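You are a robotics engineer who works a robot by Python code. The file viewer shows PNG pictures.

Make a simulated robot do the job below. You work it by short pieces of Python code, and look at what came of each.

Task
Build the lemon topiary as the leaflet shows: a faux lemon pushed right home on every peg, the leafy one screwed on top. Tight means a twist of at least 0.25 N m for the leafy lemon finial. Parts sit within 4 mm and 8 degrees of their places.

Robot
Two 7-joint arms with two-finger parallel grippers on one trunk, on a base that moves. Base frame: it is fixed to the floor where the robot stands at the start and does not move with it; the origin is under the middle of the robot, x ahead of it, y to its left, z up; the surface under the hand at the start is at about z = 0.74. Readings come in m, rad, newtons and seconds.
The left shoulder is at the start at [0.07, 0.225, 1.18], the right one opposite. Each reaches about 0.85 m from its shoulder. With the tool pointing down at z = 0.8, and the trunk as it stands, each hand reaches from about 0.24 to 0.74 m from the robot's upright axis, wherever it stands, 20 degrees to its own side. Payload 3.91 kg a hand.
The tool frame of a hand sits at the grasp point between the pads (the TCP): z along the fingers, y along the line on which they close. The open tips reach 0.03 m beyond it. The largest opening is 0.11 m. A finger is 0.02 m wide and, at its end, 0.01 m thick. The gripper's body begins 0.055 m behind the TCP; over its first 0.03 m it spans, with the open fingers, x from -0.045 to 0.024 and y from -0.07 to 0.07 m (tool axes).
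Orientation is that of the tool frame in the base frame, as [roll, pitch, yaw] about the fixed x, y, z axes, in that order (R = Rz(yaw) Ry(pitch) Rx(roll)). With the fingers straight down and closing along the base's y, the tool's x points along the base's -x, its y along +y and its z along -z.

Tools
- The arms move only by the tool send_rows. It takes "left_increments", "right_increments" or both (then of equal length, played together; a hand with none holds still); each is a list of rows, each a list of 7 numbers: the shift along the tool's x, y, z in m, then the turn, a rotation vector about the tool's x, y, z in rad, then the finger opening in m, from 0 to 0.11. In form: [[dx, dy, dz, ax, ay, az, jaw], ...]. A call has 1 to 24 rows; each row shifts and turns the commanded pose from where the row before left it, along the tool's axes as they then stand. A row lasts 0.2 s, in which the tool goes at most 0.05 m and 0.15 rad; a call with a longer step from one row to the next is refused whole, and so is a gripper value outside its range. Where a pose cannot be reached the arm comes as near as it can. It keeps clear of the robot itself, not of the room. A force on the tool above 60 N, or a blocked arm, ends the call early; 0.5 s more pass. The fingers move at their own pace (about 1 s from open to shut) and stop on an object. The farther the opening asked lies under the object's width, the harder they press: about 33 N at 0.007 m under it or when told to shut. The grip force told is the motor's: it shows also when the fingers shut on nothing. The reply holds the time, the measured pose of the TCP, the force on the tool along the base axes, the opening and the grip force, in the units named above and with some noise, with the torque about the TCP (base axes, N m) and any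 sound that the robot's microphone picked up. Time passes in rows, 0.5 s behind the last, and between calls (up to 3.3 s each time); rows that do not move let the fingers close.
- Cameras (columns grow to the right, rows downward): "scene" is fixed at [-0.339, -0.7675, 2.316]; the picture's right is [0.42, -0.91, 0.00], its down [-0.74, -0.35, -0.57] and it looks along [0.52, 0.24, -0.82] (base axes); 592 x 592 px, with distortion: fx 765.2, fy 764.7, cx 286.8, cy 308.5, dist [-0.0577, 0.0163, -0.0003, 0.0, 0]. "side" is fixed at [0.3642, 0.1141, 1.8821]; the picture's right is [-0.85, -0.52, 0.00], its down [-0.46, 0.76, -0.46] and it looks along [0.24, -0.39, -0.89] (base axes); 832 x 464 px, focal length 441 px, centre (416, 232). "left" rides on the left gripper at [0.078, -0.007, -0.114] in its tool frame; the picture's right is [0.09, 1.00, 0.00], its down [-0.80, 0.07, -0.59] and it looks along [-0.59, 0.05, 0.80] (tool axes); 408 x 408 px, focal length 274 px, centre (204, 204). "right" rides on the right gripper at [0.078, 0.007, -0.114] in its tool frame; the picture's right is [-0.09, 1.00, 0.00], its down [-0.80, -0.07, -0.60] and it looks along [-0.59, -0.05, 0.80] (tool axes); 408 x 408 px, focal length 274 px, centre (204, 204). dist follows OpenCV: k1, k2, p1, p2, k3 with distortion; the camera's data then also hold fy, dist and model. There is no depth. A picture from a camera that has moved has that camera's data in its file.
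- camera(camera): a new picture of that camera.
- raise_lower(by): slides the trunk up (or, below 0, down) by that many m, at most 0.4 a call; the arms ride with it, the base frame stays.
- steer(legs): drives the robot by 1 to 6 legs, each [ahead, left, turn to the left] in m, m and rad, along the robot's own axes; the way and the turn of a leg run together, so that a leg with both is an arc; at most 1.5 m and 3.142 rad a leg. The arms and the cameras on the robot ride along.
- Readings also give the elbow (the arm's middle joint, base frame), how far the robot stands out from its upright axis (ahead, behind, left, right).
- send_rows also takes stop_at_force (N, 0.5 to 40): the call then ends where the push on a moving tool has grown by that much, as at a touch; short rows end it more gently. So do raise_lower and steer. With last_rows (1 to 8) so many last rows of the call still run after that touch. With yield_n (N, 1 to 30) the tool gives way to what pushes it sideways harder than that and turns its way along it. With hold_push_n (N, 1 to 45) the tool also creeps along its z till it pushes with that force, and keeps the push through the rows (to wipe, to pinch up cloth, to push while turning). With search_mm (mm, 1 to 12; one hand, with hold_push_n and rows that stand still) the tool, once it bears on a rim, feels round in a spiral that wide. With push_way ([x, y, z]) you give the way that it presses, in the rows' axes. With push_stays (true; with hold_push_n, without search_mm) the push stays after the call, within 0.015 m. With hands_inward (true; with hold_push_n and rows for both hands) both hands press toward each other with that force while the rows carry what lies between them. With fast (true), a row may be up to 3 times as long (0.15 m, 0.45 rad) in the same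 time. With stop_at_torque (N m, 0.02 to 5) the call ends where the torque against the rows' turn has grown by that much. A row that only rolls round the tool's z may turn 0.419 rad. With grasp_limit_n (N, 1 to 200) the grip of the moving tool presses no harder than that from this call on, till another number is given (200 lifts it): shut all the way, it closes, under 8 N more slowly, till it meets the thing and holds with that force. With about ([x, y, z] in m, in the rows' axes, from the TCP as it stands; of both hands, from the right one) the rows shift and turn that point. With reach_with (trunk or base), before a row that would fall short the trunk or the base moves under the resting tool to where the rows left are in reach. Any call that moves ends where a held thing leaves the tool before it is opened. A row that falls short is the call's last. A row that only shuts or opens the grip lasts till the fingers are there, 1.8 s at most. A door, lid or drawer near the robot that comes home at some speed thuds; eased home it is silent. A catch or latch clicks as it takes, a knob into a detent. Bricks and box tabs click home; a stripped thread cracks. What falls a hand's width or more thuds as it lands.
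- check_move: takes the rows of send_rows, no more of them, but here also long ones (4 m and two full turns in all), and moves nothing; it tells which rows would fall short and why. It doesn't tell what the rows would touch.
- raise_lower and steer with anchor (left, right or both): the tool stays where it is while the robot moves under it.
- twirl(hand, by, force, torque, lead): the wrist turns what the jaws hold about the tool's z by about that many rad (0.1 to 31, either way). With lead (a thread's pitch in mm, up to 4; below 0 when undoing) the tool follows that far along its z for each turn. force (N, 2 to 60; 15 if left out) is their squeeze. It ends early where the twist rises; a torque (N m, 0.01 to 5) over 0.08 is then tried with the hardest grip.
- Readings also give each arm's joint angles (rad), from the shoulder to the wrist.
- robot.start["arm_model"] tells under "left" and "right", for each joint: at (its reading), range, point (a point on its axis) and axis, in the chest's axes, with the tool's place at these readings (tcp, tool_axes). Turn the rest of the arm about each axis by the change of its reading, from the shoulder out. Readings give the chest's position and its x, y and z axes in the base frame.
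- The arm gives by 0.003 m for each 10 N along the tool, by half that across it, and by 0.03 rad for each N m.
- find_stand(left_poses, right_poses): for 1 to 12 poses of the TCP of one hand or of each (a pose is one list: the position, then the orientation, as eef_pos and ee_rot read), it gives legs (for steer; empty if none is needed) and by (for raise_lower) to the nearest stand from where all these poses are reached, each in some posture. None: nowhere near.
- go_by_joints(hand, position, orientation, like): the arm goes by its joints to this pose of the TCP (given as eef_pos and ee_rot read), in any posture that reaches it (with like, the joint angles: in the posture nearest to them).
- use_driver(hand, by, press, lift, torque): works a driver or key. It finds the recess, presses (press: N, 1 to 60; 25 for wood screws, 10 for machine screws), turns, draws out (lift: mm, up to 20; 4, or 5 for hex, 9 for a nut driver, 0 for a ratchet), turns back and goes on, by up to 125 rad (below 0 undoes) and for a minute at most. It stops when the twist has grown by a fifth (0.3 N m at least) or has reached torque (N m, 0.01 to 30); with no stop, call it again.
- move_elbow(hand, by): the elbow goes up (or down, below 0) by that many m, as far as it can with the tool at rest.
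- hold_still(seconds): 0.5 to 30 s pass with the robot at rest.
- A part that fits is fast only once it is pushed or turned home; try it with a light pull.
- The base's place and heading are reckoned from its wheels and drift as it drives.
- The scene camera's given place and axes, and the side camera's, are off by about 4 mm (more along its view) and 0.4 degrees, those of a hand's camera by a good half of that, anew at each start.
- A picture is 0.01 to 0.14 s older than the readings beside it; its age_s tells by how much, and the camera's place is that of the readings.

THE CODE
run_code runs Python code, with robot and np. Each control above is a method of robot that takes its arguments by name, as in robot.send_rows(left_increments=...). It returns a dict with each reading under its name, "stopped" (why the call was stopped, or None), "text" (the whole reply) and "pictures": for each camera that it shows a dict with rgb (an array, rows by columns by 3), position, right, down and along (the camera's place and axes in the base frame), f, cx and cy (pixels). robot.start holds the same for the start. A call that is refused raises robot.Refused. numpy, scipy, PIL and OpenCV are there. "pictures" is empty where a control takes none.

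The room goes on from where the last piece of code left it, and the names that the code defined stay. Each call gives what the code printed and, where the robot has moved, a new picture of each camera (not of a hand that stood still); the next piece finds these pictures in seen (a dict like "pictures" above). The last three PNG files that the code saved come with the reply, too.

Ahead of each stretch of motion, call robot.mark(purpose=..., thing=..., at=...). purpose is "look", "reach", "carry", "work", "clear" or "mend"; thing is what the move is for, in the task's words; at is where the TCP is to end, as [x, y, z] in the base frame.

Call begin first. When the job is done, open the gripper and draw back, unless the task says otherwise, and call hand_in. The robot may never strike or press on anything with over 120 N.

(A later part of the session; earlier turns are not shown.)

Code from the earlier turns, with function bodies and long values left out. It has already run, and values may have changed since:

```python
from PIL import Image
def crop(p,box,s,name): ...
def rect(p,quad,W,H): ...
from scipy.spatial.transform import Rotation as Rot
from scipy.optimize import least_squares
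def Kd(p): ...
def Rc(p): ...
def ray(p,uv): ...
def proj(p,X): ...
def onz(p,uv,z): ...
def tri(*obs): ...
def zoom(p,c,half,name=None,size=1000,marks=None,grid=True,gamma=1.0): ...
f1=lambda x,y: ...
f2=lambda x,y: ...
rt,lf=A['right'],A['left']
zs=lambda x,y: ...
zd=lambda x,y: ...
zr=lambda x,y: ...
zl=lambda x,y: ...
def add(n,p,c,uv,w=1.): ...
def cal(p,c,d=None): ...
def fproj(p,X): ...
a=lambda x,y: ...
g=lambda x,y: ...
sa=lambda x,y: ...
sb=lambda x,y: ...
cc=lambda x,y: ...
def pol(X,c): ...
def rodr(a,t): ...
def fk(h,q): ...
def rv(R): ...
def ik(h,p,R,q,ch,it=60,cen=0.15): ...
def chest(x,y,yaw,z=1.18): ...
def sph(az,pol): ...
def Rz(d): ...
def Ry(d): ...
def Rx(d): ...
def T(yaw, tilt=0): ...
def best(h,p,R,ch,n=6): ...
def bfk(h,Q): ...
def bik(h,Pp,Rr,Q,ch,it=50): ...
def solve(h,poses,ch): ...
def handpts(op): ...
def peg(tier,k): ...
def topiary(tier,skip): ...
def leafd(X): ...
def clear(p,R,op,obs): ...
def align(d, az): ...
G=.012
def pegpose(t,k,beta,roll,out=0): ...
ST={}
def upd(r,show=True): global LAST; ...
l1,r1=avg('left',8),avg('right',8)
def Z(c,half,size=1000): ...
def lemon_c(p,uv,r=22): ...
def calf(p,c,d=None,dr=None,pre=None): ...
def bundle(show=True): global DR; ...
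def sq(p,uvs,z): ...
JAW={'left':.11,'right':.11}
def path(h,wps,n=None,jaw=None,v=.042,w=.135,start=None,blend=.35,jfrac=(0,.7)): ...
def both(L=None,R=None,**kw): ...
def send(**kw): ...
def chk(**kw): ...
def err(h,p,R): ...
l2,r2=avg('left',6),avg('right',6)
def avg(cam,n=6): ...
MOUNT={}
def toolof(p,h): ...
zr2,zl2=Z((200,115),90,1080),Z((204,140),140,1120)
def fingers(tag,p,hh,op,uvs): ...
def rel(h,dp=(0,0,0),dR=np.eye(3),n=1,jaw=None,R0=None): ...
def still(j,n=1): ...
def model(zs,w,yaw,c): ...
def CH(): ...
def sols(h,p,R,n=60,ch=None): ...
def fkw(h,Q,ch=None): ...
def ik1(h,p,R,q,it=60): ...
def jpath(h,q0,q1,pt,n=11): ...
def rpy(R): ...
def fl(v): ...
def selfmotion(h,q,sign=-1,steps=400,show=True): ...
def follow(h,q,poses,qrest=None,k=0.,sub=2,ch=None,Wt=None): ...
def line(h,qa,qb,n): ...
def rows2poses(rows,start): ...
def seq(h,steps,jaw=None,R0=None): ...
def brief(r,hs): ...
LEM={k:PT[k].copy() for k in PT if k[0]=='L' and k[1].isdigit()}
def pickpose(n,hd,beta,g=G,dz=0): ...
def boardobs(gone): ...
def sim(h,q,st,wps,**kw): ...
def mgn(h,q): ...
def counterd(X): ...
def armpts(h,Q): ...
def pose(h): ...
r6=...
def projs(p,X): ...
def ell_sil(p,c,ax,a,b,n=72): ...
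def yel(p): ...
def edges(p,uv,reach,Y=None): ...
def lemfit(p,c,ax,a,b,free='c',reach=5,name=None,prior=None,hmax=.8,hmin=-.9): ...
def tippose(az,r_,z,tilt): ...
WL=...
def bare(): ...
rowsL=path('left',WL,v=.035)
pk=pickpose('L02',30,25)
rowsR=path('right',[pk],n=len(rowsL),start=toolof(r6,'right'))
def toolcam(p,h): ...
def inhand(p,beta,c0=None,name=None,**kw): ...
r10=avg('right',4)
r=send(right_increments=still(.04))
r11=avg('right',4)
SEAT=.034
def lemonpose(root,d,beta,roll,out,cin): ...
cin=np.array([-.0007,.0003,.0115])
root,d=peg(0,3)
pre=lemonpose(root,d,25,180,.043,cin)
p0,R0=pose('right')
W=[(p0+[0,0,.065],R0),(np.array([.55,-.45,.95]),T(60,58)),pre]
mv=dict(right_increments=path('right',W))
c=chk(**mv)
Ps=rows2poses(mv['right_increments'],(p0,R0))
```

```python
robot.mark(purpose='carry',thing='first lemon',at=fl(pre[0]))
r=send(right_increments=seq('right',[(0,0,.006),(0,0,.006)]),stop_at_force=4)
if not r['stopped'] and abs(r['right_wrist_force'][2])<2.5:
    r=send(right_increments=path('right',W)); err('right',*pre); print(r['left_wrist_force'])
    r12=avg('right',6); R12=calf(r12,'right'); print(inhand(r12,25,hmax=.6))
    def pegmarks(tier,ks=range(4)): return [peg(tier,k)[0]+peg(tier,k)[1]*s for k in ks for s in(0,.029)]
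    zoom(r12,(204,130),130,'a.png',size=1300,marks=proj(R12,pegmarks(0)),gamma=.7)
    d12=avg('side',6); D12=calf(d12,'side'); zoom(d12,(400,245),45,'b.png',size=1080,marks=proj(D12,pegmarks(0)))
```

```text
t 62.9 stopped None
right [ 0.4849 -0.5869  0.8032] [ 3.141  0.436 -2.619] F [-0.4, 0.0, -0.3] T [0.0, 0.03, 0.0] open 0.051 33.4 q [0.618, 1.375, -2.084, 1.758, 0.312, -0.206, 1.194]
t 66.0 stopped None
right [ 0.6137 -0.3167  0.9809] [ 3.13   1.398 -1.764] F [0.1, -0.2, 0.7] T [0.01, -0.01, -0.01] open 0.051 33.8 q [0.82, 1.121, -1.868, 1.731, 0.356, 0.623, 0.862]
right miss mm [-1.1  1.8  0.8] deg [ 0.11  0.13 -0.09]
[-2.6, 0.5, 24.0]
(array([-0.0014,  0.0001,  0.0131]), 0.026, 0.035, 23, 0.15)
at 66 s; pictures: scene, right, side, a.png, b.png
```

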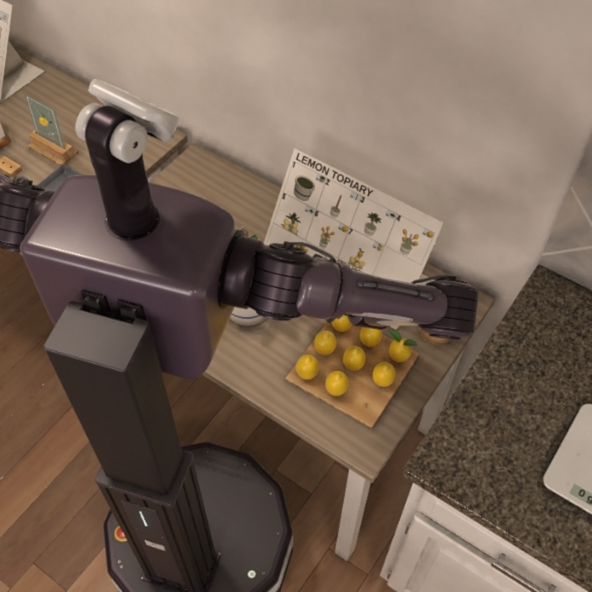

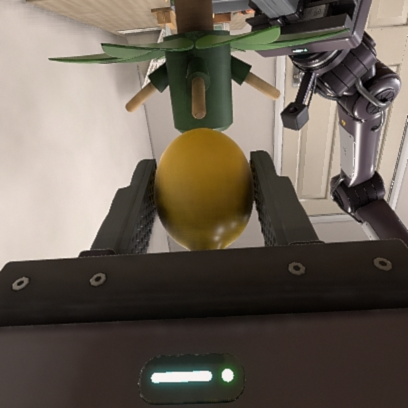

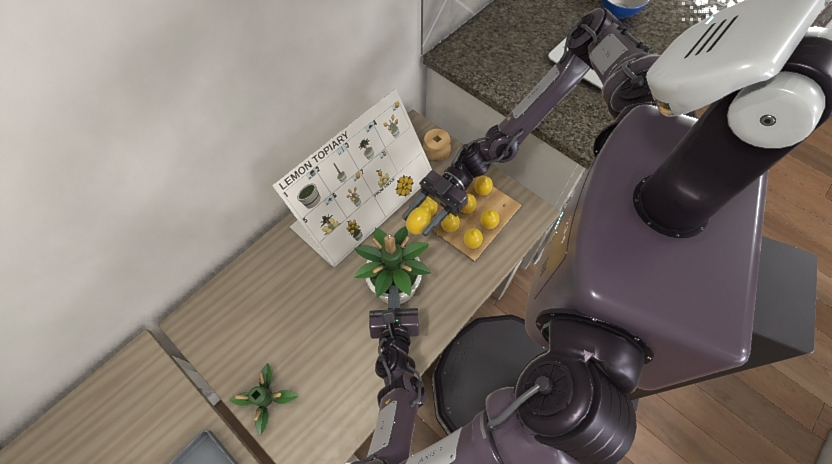

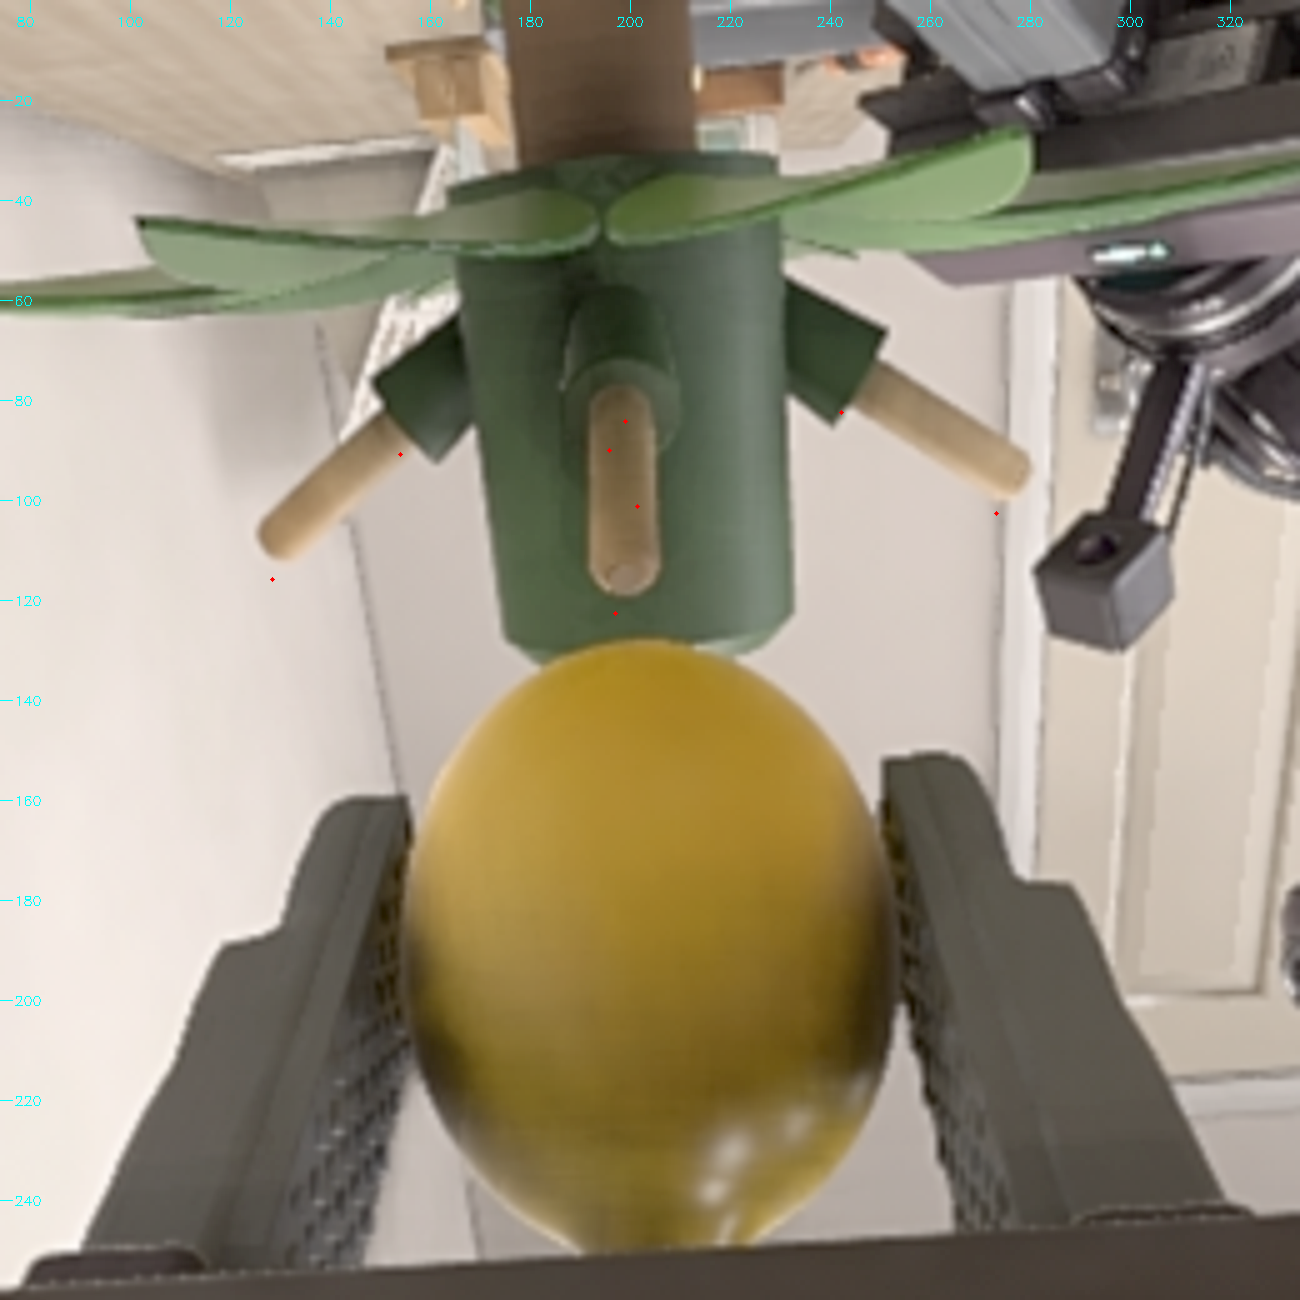

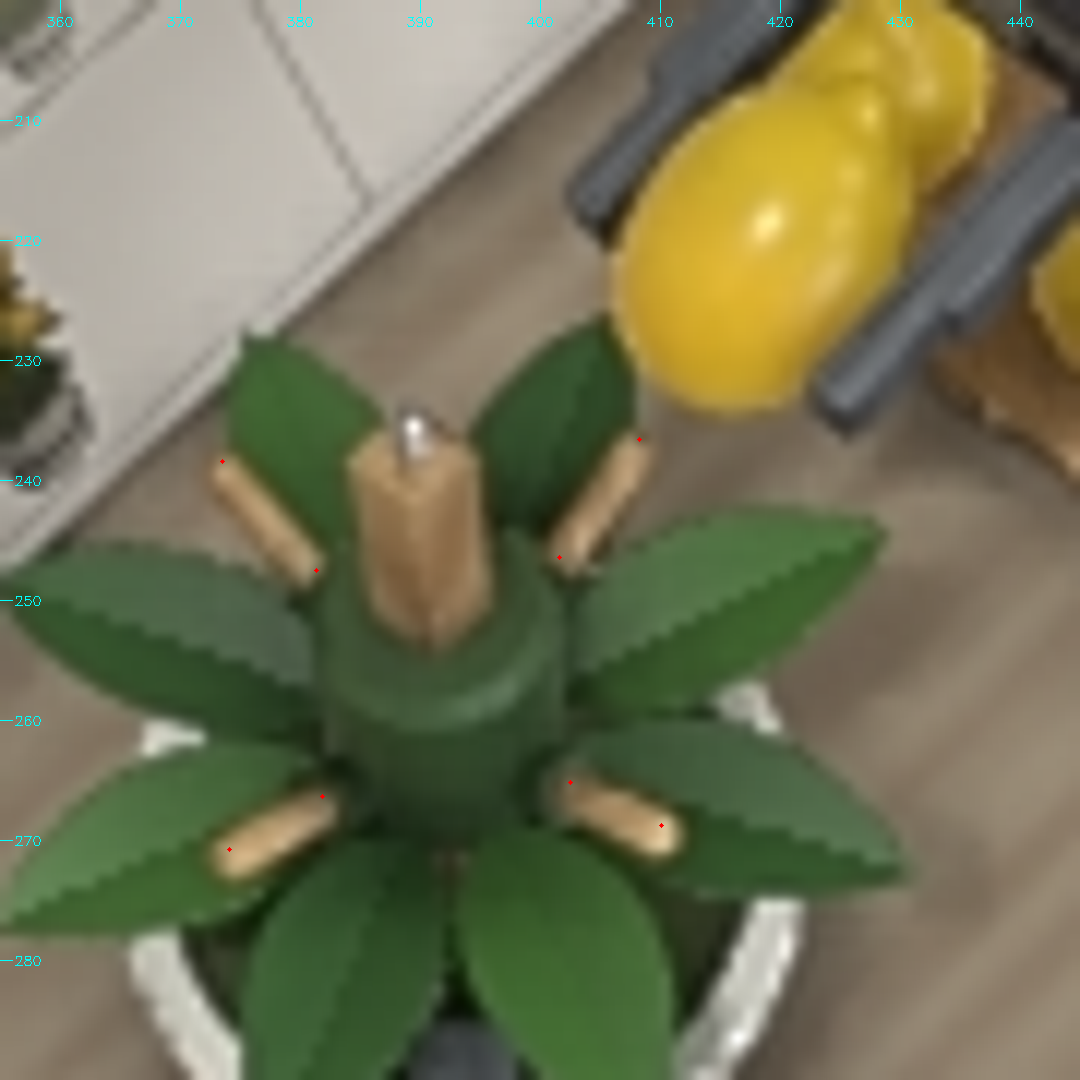

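```python
za,zb=Z((204,130),130,1300),Z((400,245),45,1080)
O1=[(R12,0,0,za(405,423),1),(R12,0,1,za(268,549),1),(R12,2,0,za(862,378),1),(R12,2,1,za(1024,482),1),(R12,3,0,za(622,413),.7),(R12,3,1,za(625,577),1)]
O1+=[(D12,k,e_,zb(*u),.6) for k,e_,u in[(0,1,(222,469)),(0,0,(315,577)),(3,1,(641,450)),(3,0,(567,562)),(2,1,(670,839)),(2,0,(570,793)),(1,1,(226,866)),(1,0,(330,805))]]
L2=calf(l2,'left'); LF=calf(lf,'left'); L1=calf(l1,'left'); zb1=Z((325,110),80,1200)
O2=[(L2,k,e_,zl2(*u),1) for k,e_,u in[(0,1,(351,490)),(0,0,(433,590)),(3,1,(739,522)),(3,0,(644,608)),(2,1,(708,906)),(2,0,(625,820)),(1,1,(327,879)),(1,0,(418,801))]]
def pegpt(c,yaw,k,s,r0,pl,tilt=(0,0)):
    az=yaw+90*k; return np.array(c)+Rot.from_rotvec([*tilt,0]).apply(sph(az,90)*r0+sph(az,pl)*s)
def f(x):
    r0,pl,L=x[:3]; out=[]
    for C,k,e_,uv,w in O1: out+=list((fproj(C,pegpt(x[3:6],x[6],k,e_*L,r0,pl,x[7:9])+(x[9:12] if C is D12 else 0))-uv)*w/.5)
    for C,k,e_,uv,w in O2: out+=list((fproj(C,pegpt(x[12:15],x[15],k,e_*L,r0,pl))-uv)*w/.5)
    return np.r_[out,x[7:9]/.01,x[9:12]/.0015,(x[14]-(x[5]-.1624))/.001]
s=least_squares(f,[.034,55,.029,.633,-.2113,.93,-10.3,0,0,0,0,0,.608,.046,.77,-11],x_scale=[.001,1,.001,.001,.001,.001,1,.01,.01,.001,.001,.001,.001,.001,.001,1])
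print(s.x); print(np.round(s.fun,1)); print(np.sqrt(np.diag(np.linalg.inv(s.jac.T@s.jac))))
```

```text
[  0.0347  56.2318   0.0298   0.6307  -0.2117   0.9295  -9.8611  -0.0005   0.0013   0.0017   0.0003   0.0002   0.6078   0.0459   0.767  -10.9244]
[-0.2 -0.3  0.3  0.1 -0.4  0.4  0.  -0.1 -0.3 -0.   0.3 -0.1 -0.2  0.   0.2  0.3  0.6 -0.6 -0.2  0.3  0.3  0.   0.8  0.1  0.4  0.1 -0.5  0.4 -0.1 -0.2 -0.2
 -0.1  0.2  0.9 -0.1 -0.3 -0.6  0.1  1.  -1.4 -0.4  0.4  0.1  0.5 -0.1  0.1  1.1  0.2  0.2 -0.1]
[0.0002 0.5656 0.0003 0.0003 0.001  0.0002 0.2658 0.005  0.0035 0.0008 0.0011 0.0014 0.0002 0.0002 0.0009 0.1839]
at 66 s; pictures: none, as the robot has not moved
```

```python
R0P,PLP,LP=.0347,55.7,.030
def alignrows(p,root,d,cin,beta,gap):
    """row(s) that put the lemon's mouth on the peg's axis, 'gap' short of its tip; root,d in the frame of picture p"""
    pt,Rt=toolof(p,'right'); rt_,dt=Rt.T@(root-pt),Rt.T@d; ax=np.array([-np.sin(np.radians(beta)),0,-np.cos(np.radians(beta))])
    w=np.cross(ax,dt); dR=Rot.from_rotvec(w).as_matrix(); want=rt_+dt*(LP+gap+SEAT); dp=want-dR@cin
    m=cin-ax*SEAT-rt_; print('mouth: along',round((m@dt-LP)*1000,1),'off axis',np.round((m-dt*(m@dt))*1000,1),'turn',np.round(np.degrees(w),1))
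    return fl(np.r_[dp,w,JAW['right']]),dR.T@(-dt)
x=s.x; root=pegpt(x[3:6],x[6],3,0,R0P,PLP); d=sph(x[6]+270,PLP)
cin=np.array([-.0009,.0003,.012])
row,way=alignrows(r12,root,d,cin,25,.006); print(row,way)
robot.mark(purpose='work',thing='lemon onto the right lower peg',at=fl(lemonpose(root,d,25,180,0,cin)[0]))
pa=pose('right')[0]
r=send(right_increments=[row]+[fl(np.r_[way*.005,0,0,0,JAW['right']])]*8,stop_at_force=5); print('left F',r['left_wrist_force'])
def depth():
    p,R=pose('right'); m=p+R@cin-d*SEAT-root; print('mouth over the seat, mm',round(m@d*1000,1),'off',np.round((m-d*(m@d))*1000,1),'force along',round(np.array(ST['right_wrist_force'])@d,1))
depth()
```

```text
mouth: along 12.5 off axis [-6.   0.7  2.7] turn [-0.3 -0.6  0.1]
[0.009169350034030688, -0.0009449857535678539, 0.003093347473467992, -0.005152446865377152, -0.011063264145324936, 0.002402625431562083, 0.04] [0.4226 0.     0.9063]
t 68.8 stopped stopped in row 9 (right hand): the force on the tool changed by as much as was asked; the commanded pose now lies on the row's line, as far along as the tool got
right [ 0.6218 -0.2831  0.9503] [ 3.097  1.407 -1.79 ] F [0.3, -0.2, -0.1] T [0.04, -0.03, 0.01] open 0.051 33.3 q [0.759, 0.97, -1.833, 1.595, 0.382, 0.616, 0.873]
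left F [-2.5, -0.3, 23.9]
mouth over the seat, mm -1.4 off [2.8 0.5 1.4] force along 0.1
at 69 s; pictures: scene, right, side
```

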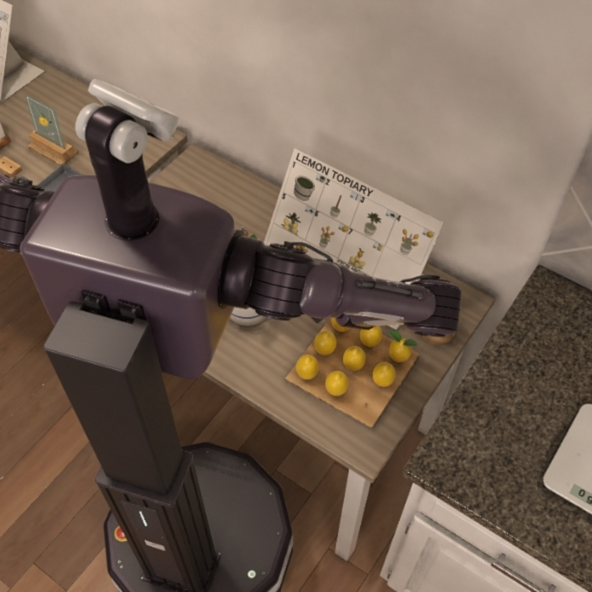

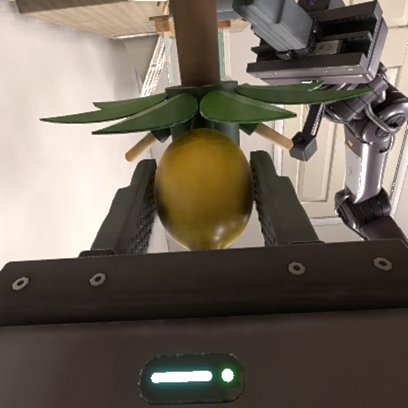

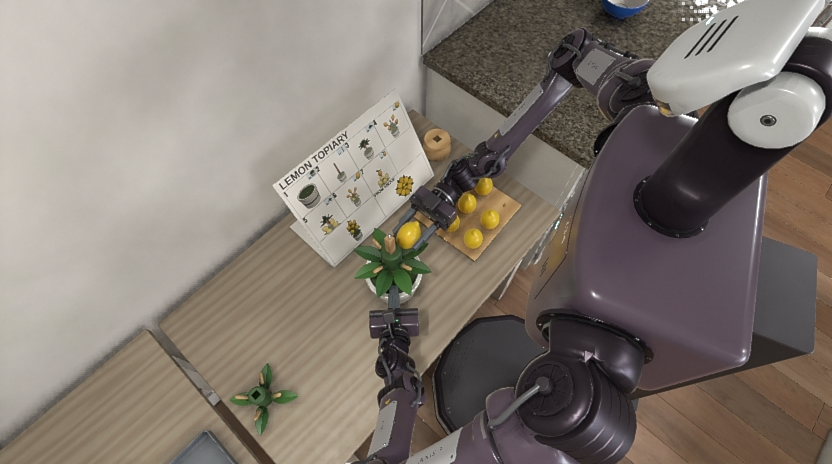

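```python
r13=avg('right',4)
r=send(right_increments=still(JAW['right'],7),hold_push_n=15,push_way=fl(way)); print('left F',r['left_wrist_force']); depth()
r14=avg('right',4)
a_=zoom(r13,(204,140),100,size=700,gamma=.7); b_=zoom(r14,(204,140),100,size=700,gamma=.7); Image.fromarray(np.hstack([a_,b_])).save('a.png')
```

```text
t 70.5 stopped None
right [ 0.6223 -0.2816  0.949 ] [-3.124  1.42  -1.725] F [-2.1, -7.4, 13.0] T [0.22, -0.06, 0.04] open 0.051 33.0 q [0.752, 0.956, -1.826, 1.58, 0.391, 0.623, 0.869]
left F [-2.2, 1.0, 25.2]
mouth over the seat, mm -3.4 off [3.1 0.7 1.8] force along 13.6
at 71 s; pictures: scene, right, side, a.png
```

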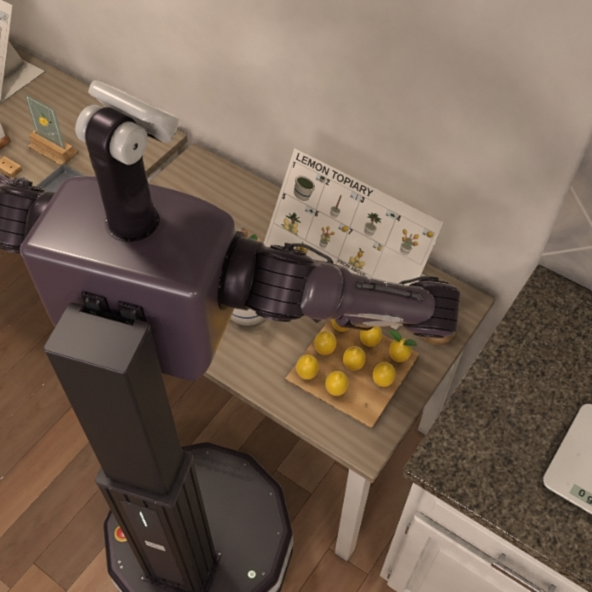

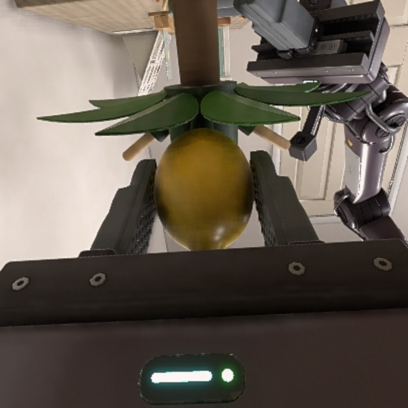

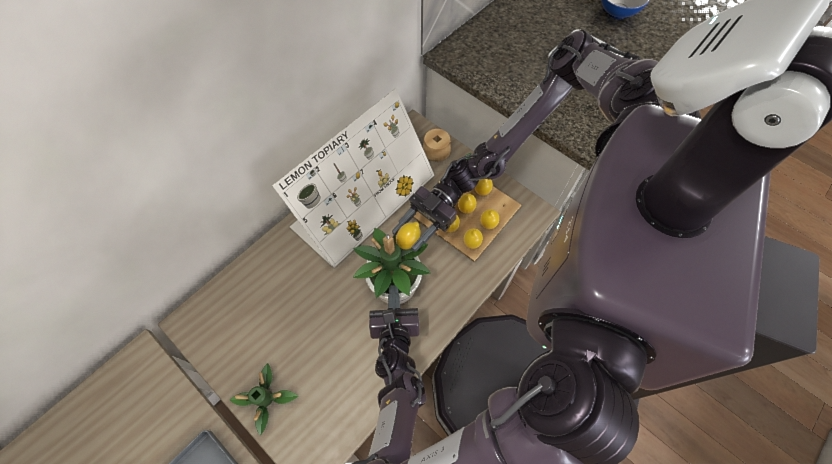

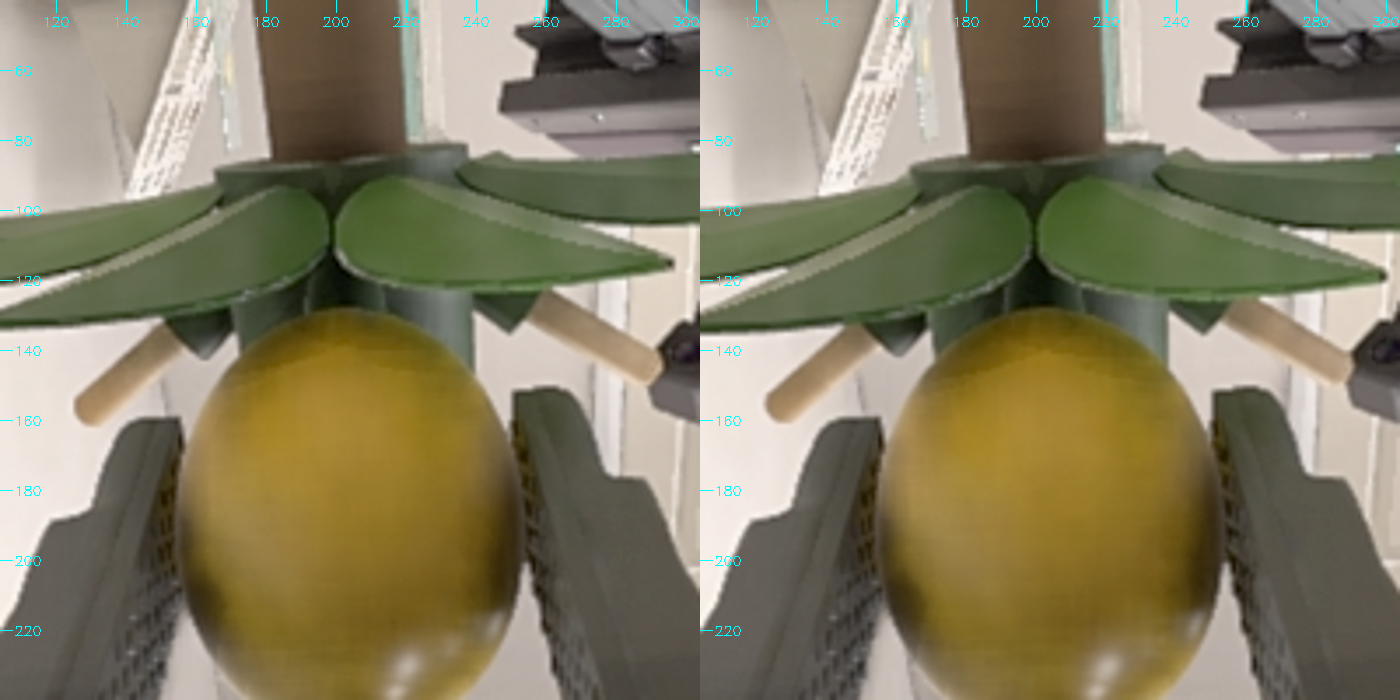

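```python
zq=Z((204,140),100,700)
def crownfit(p,obs,x0,r0=None,pl=None,L=None,sig=(.003,.003,.003,1.5)):
    C=calf(p,'right'); r0=r0 or R0P; pl=pl or PLP; L=L or LP
    def f(x): return np.r_[np.concatenate([(fproj(C,pegpt(x[:3],x[3],k,e_*L,r0,pl))-uv)/.5 for k,e_,uv in obs]),(x-x0)/sig]
    s_=least_squares(f,x0,x_scale=[.001,.001,.001,1]); return s_.x,np.round(s_.fun,1)
CR=x[3:7].copy()
for p,ob in((r13,[(0,1,zq(83,415)),(2,1,zq(660,375))]),(r14,[(0,1,zq(75,412)),(2,1,zq(648,373))])):
    xx,fn=crownfit(p,ob,CR); pt,Rt=toolof(p,'right'); rr_=pegpt(xx[:3],xx[3],3,0,R0P,PLP); m=pt+Rt@cin-rr_; print(xx,fn,'centre over the seat',m@d,m-d*(m@d))
r=send(right_increments=[fl(np.r_[-way*.004,0,0,0,JAW['right']])]*2+still(JAW['right'],3)); depth()
```

```text
[ 0.6306 -0.2139  0.931  -7.732 ] [ 0.2  0.6 -0.1 -0.6 -0.  -0.7  0.5  1.4] centre over the seat 0.03079470947619211 [0.0006 0.0006 0.001 ]
[ 0.6331 -0.2106  0.931  -8.6646] [-0.1  0.3  0.1 -0.3  0.8  0.4  0.5  0.8] centre over the seat 0.03169665820422964 [-0.0004  0.0002  0.0001]
t 72.2 stopped None
right [ 0.6207 -0.2861  0.9487] [ 3.133  1.407 -1.754] F [0.4, 0.6, 0.6] T [-0.02, 0.01, 0.01] open 0.051 32.7 q [0.757, 0.976, -1.829, 1.599, 0.379, 0.618, 0.864]
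mouth over the seat, mm 0.4 off [ 2.1 -0.8 -0.6] force along -0.2
at 72 s; pictures: scene, right, side
```

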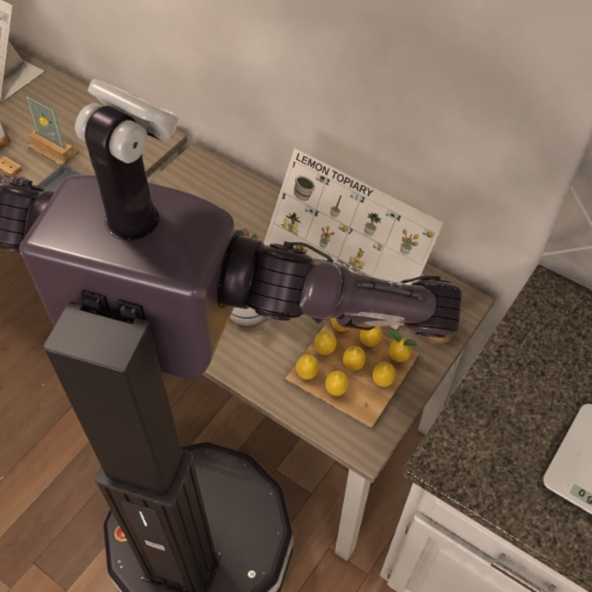

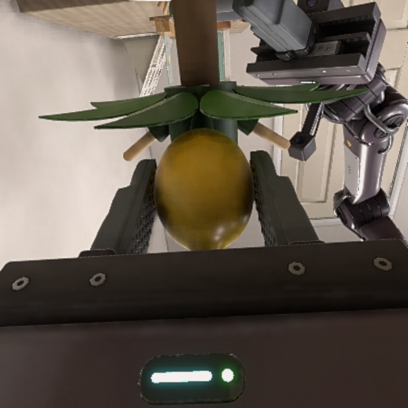

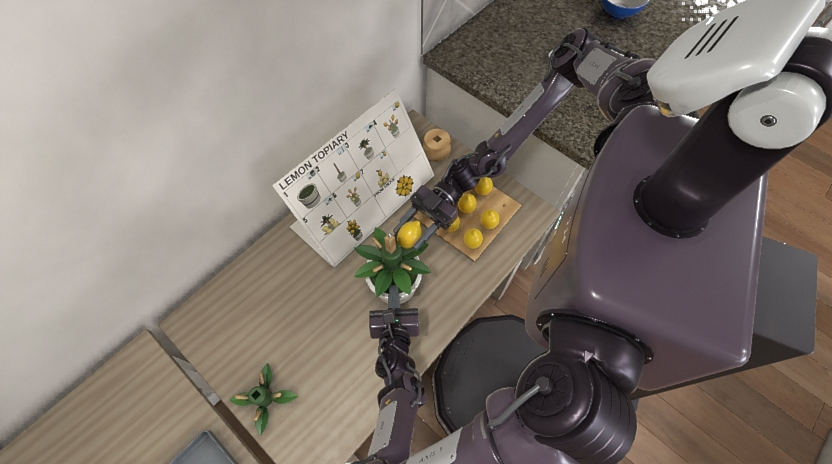

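```python
r15=avg('right',4)
Image.fromarray(np.vstack([np.hstack([zoom(p,(204,135),30,size=460,gamma=.6) for p in(r13,r14,r15)]),np.hstack([zoom(p,(145,145),30,size=460,gamma=.6) for p in(r13,r14,r15)])])).save('a.png')
zoom(avg('scene',6),(366,403),20,'b.png',size=600)
```

```text
at 72 s; pictures: a.png, b.png
```

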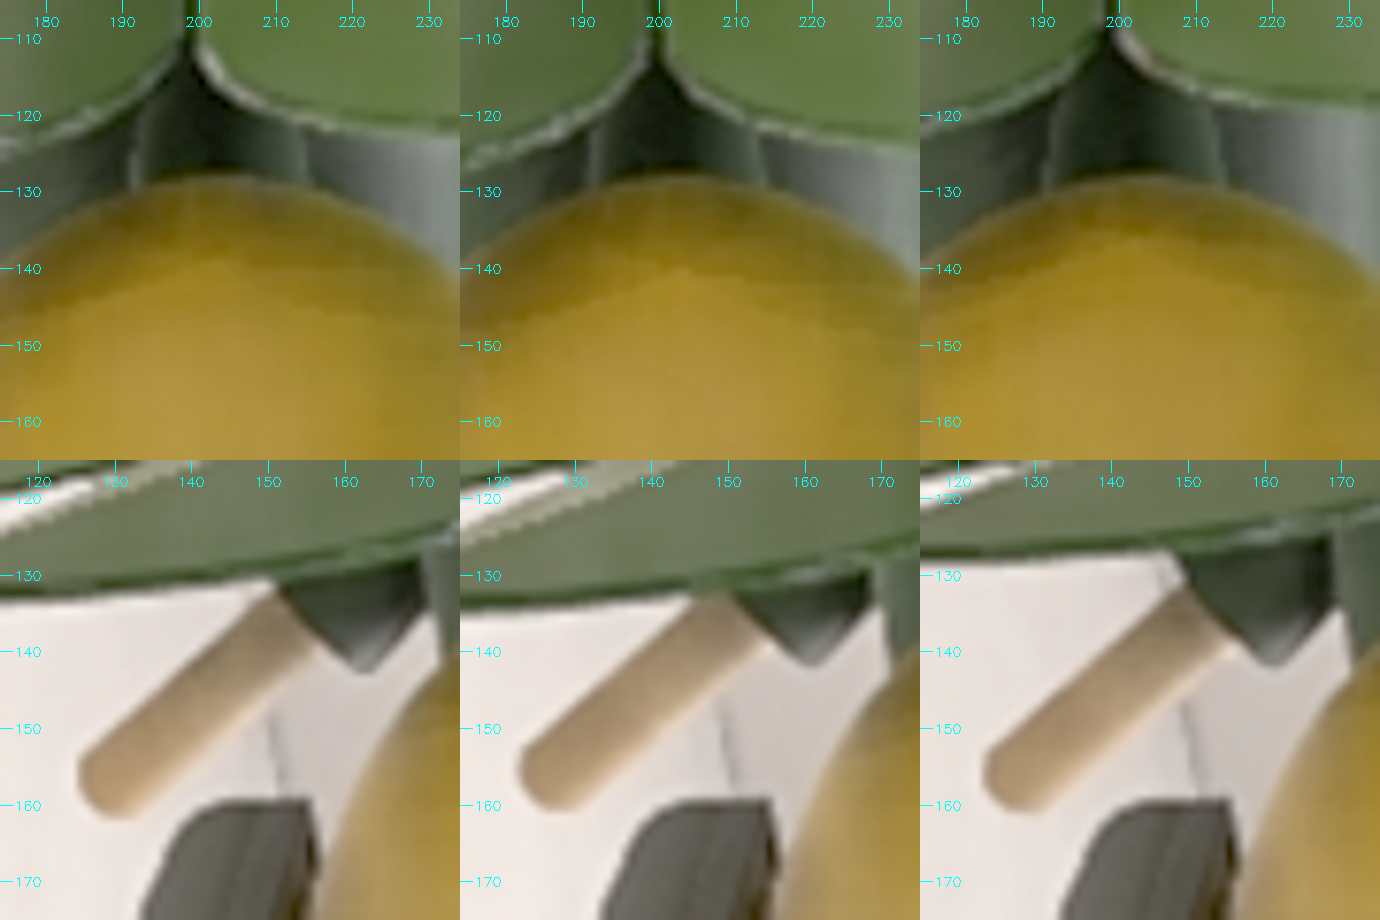

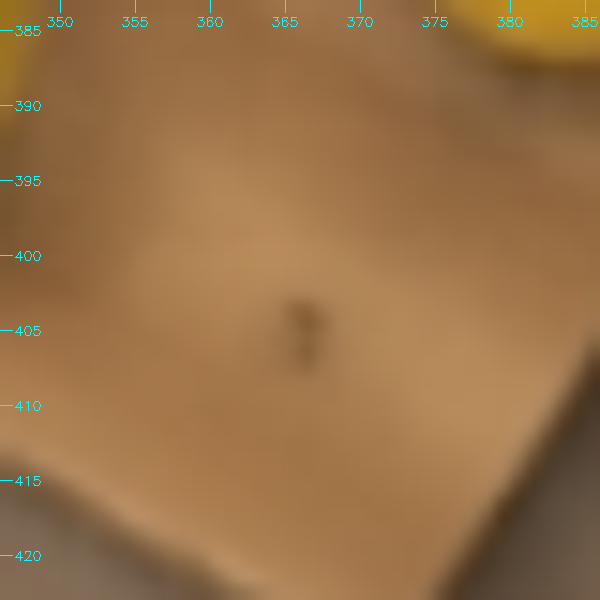

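```python
r=send(right_increments=[fl(np.r_[-way*.003,0,0,0,JAW['right']])]+still(JAW['right'],3)); depth(); print(r['left_wrist_force'])
r16=avg('right',4)
Image.fromarray(np.vstack([np.hstack([zoom(p,(204,135),30,size=460,gamma=.6) for p in(r13,r15,r16)]),np.hstack([zoom(p,(145,145),30,size=460,gamma=.6) for p in(r13,r15,r16)])])).save('a.png')
```

```text
t 73.1 stopped None
right [ 0.6215 -0.2894  0.9495] [ 3.133  1.407 -1.754] F [0.0, 1.0, -0.2] T [0.0, -0.03, 0.0] open 0.051 32.8 q [0.757, 0.984, -1.829, 1.6, 0.377, 0.621, 0.866]
mouth over the seat, mm 3.1 off [ 3.1 -1.1 -0.9] force along -0.9
[-3.2, -1.0, 25.4]
at 73 s; pictures: scene, side, a.png
```

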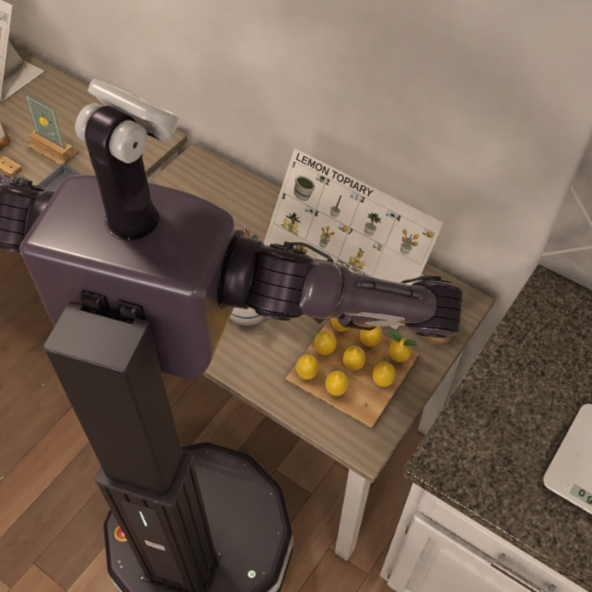

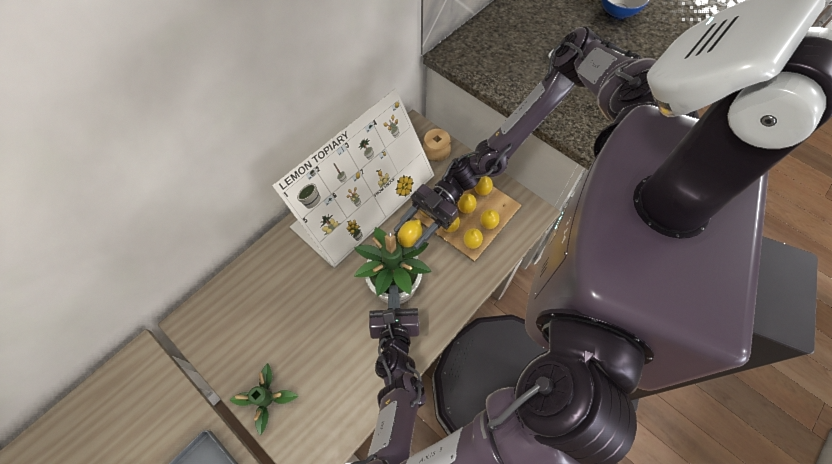

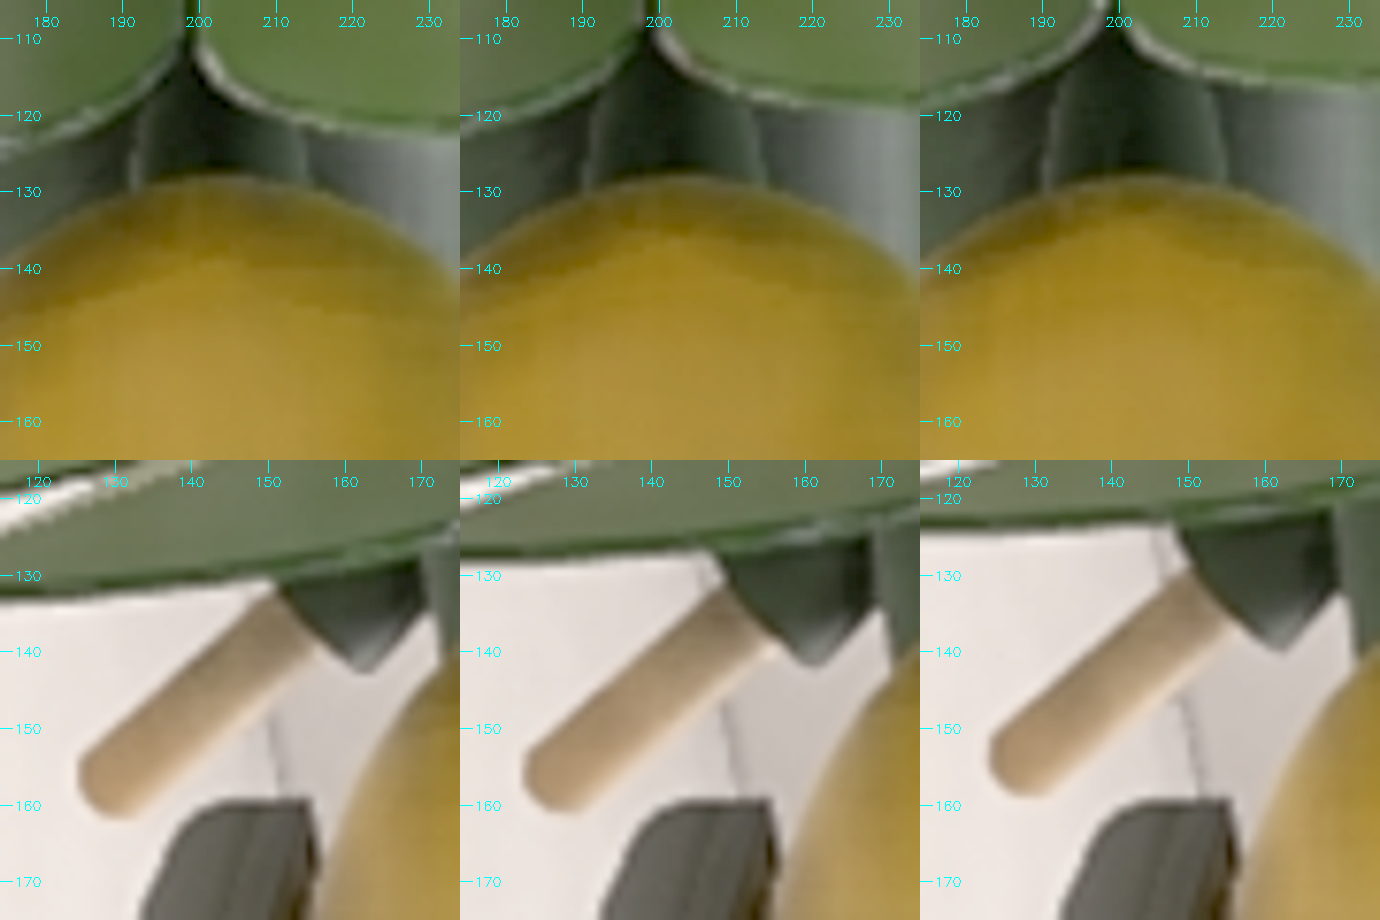

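```python
r=send(right_increments=[fl(np.r_[way*.004,0,0,0,JAW['right']])]+still(JAW['right'],9),hold_push_n=26,push_way=fl(way)); print('left F',r['left_wrist_force']); depth()
r17=avg('right',4); l17=avg('left',4)
Image.fromarray(np.vstack([np.hstack([zoom(p,(204,135),30,size=460,gamma=.6) for p in(r13,r14,r17)]),np.hstack([zoom(p,(145,145),30,size=460,gamma=.6) for p in(r13,r14,r17)])])).save('a.png')
zoom(l17,(270,60),70,'b.png',gamma=.6)
```

```text
t 75.3 stopped None
right [ 0.6226 -0.2816  0.9491] [-3.106  1.423 -1.708] F [-4.9, -15.4, 21.5] T [0.16, 0.01, 0.09] open 0.051 33.1 q [0.747, 0.951, -1.815, 1.574, 0.384, 0.627, 0.866]
left F [-0.3, 2.1, 24.1]
mouth over the seat, mm -3.8 off [3.8 0.8 2.1] force along 25.3
at 75 s; pictures: scene, right, side, a.png, b.png
```

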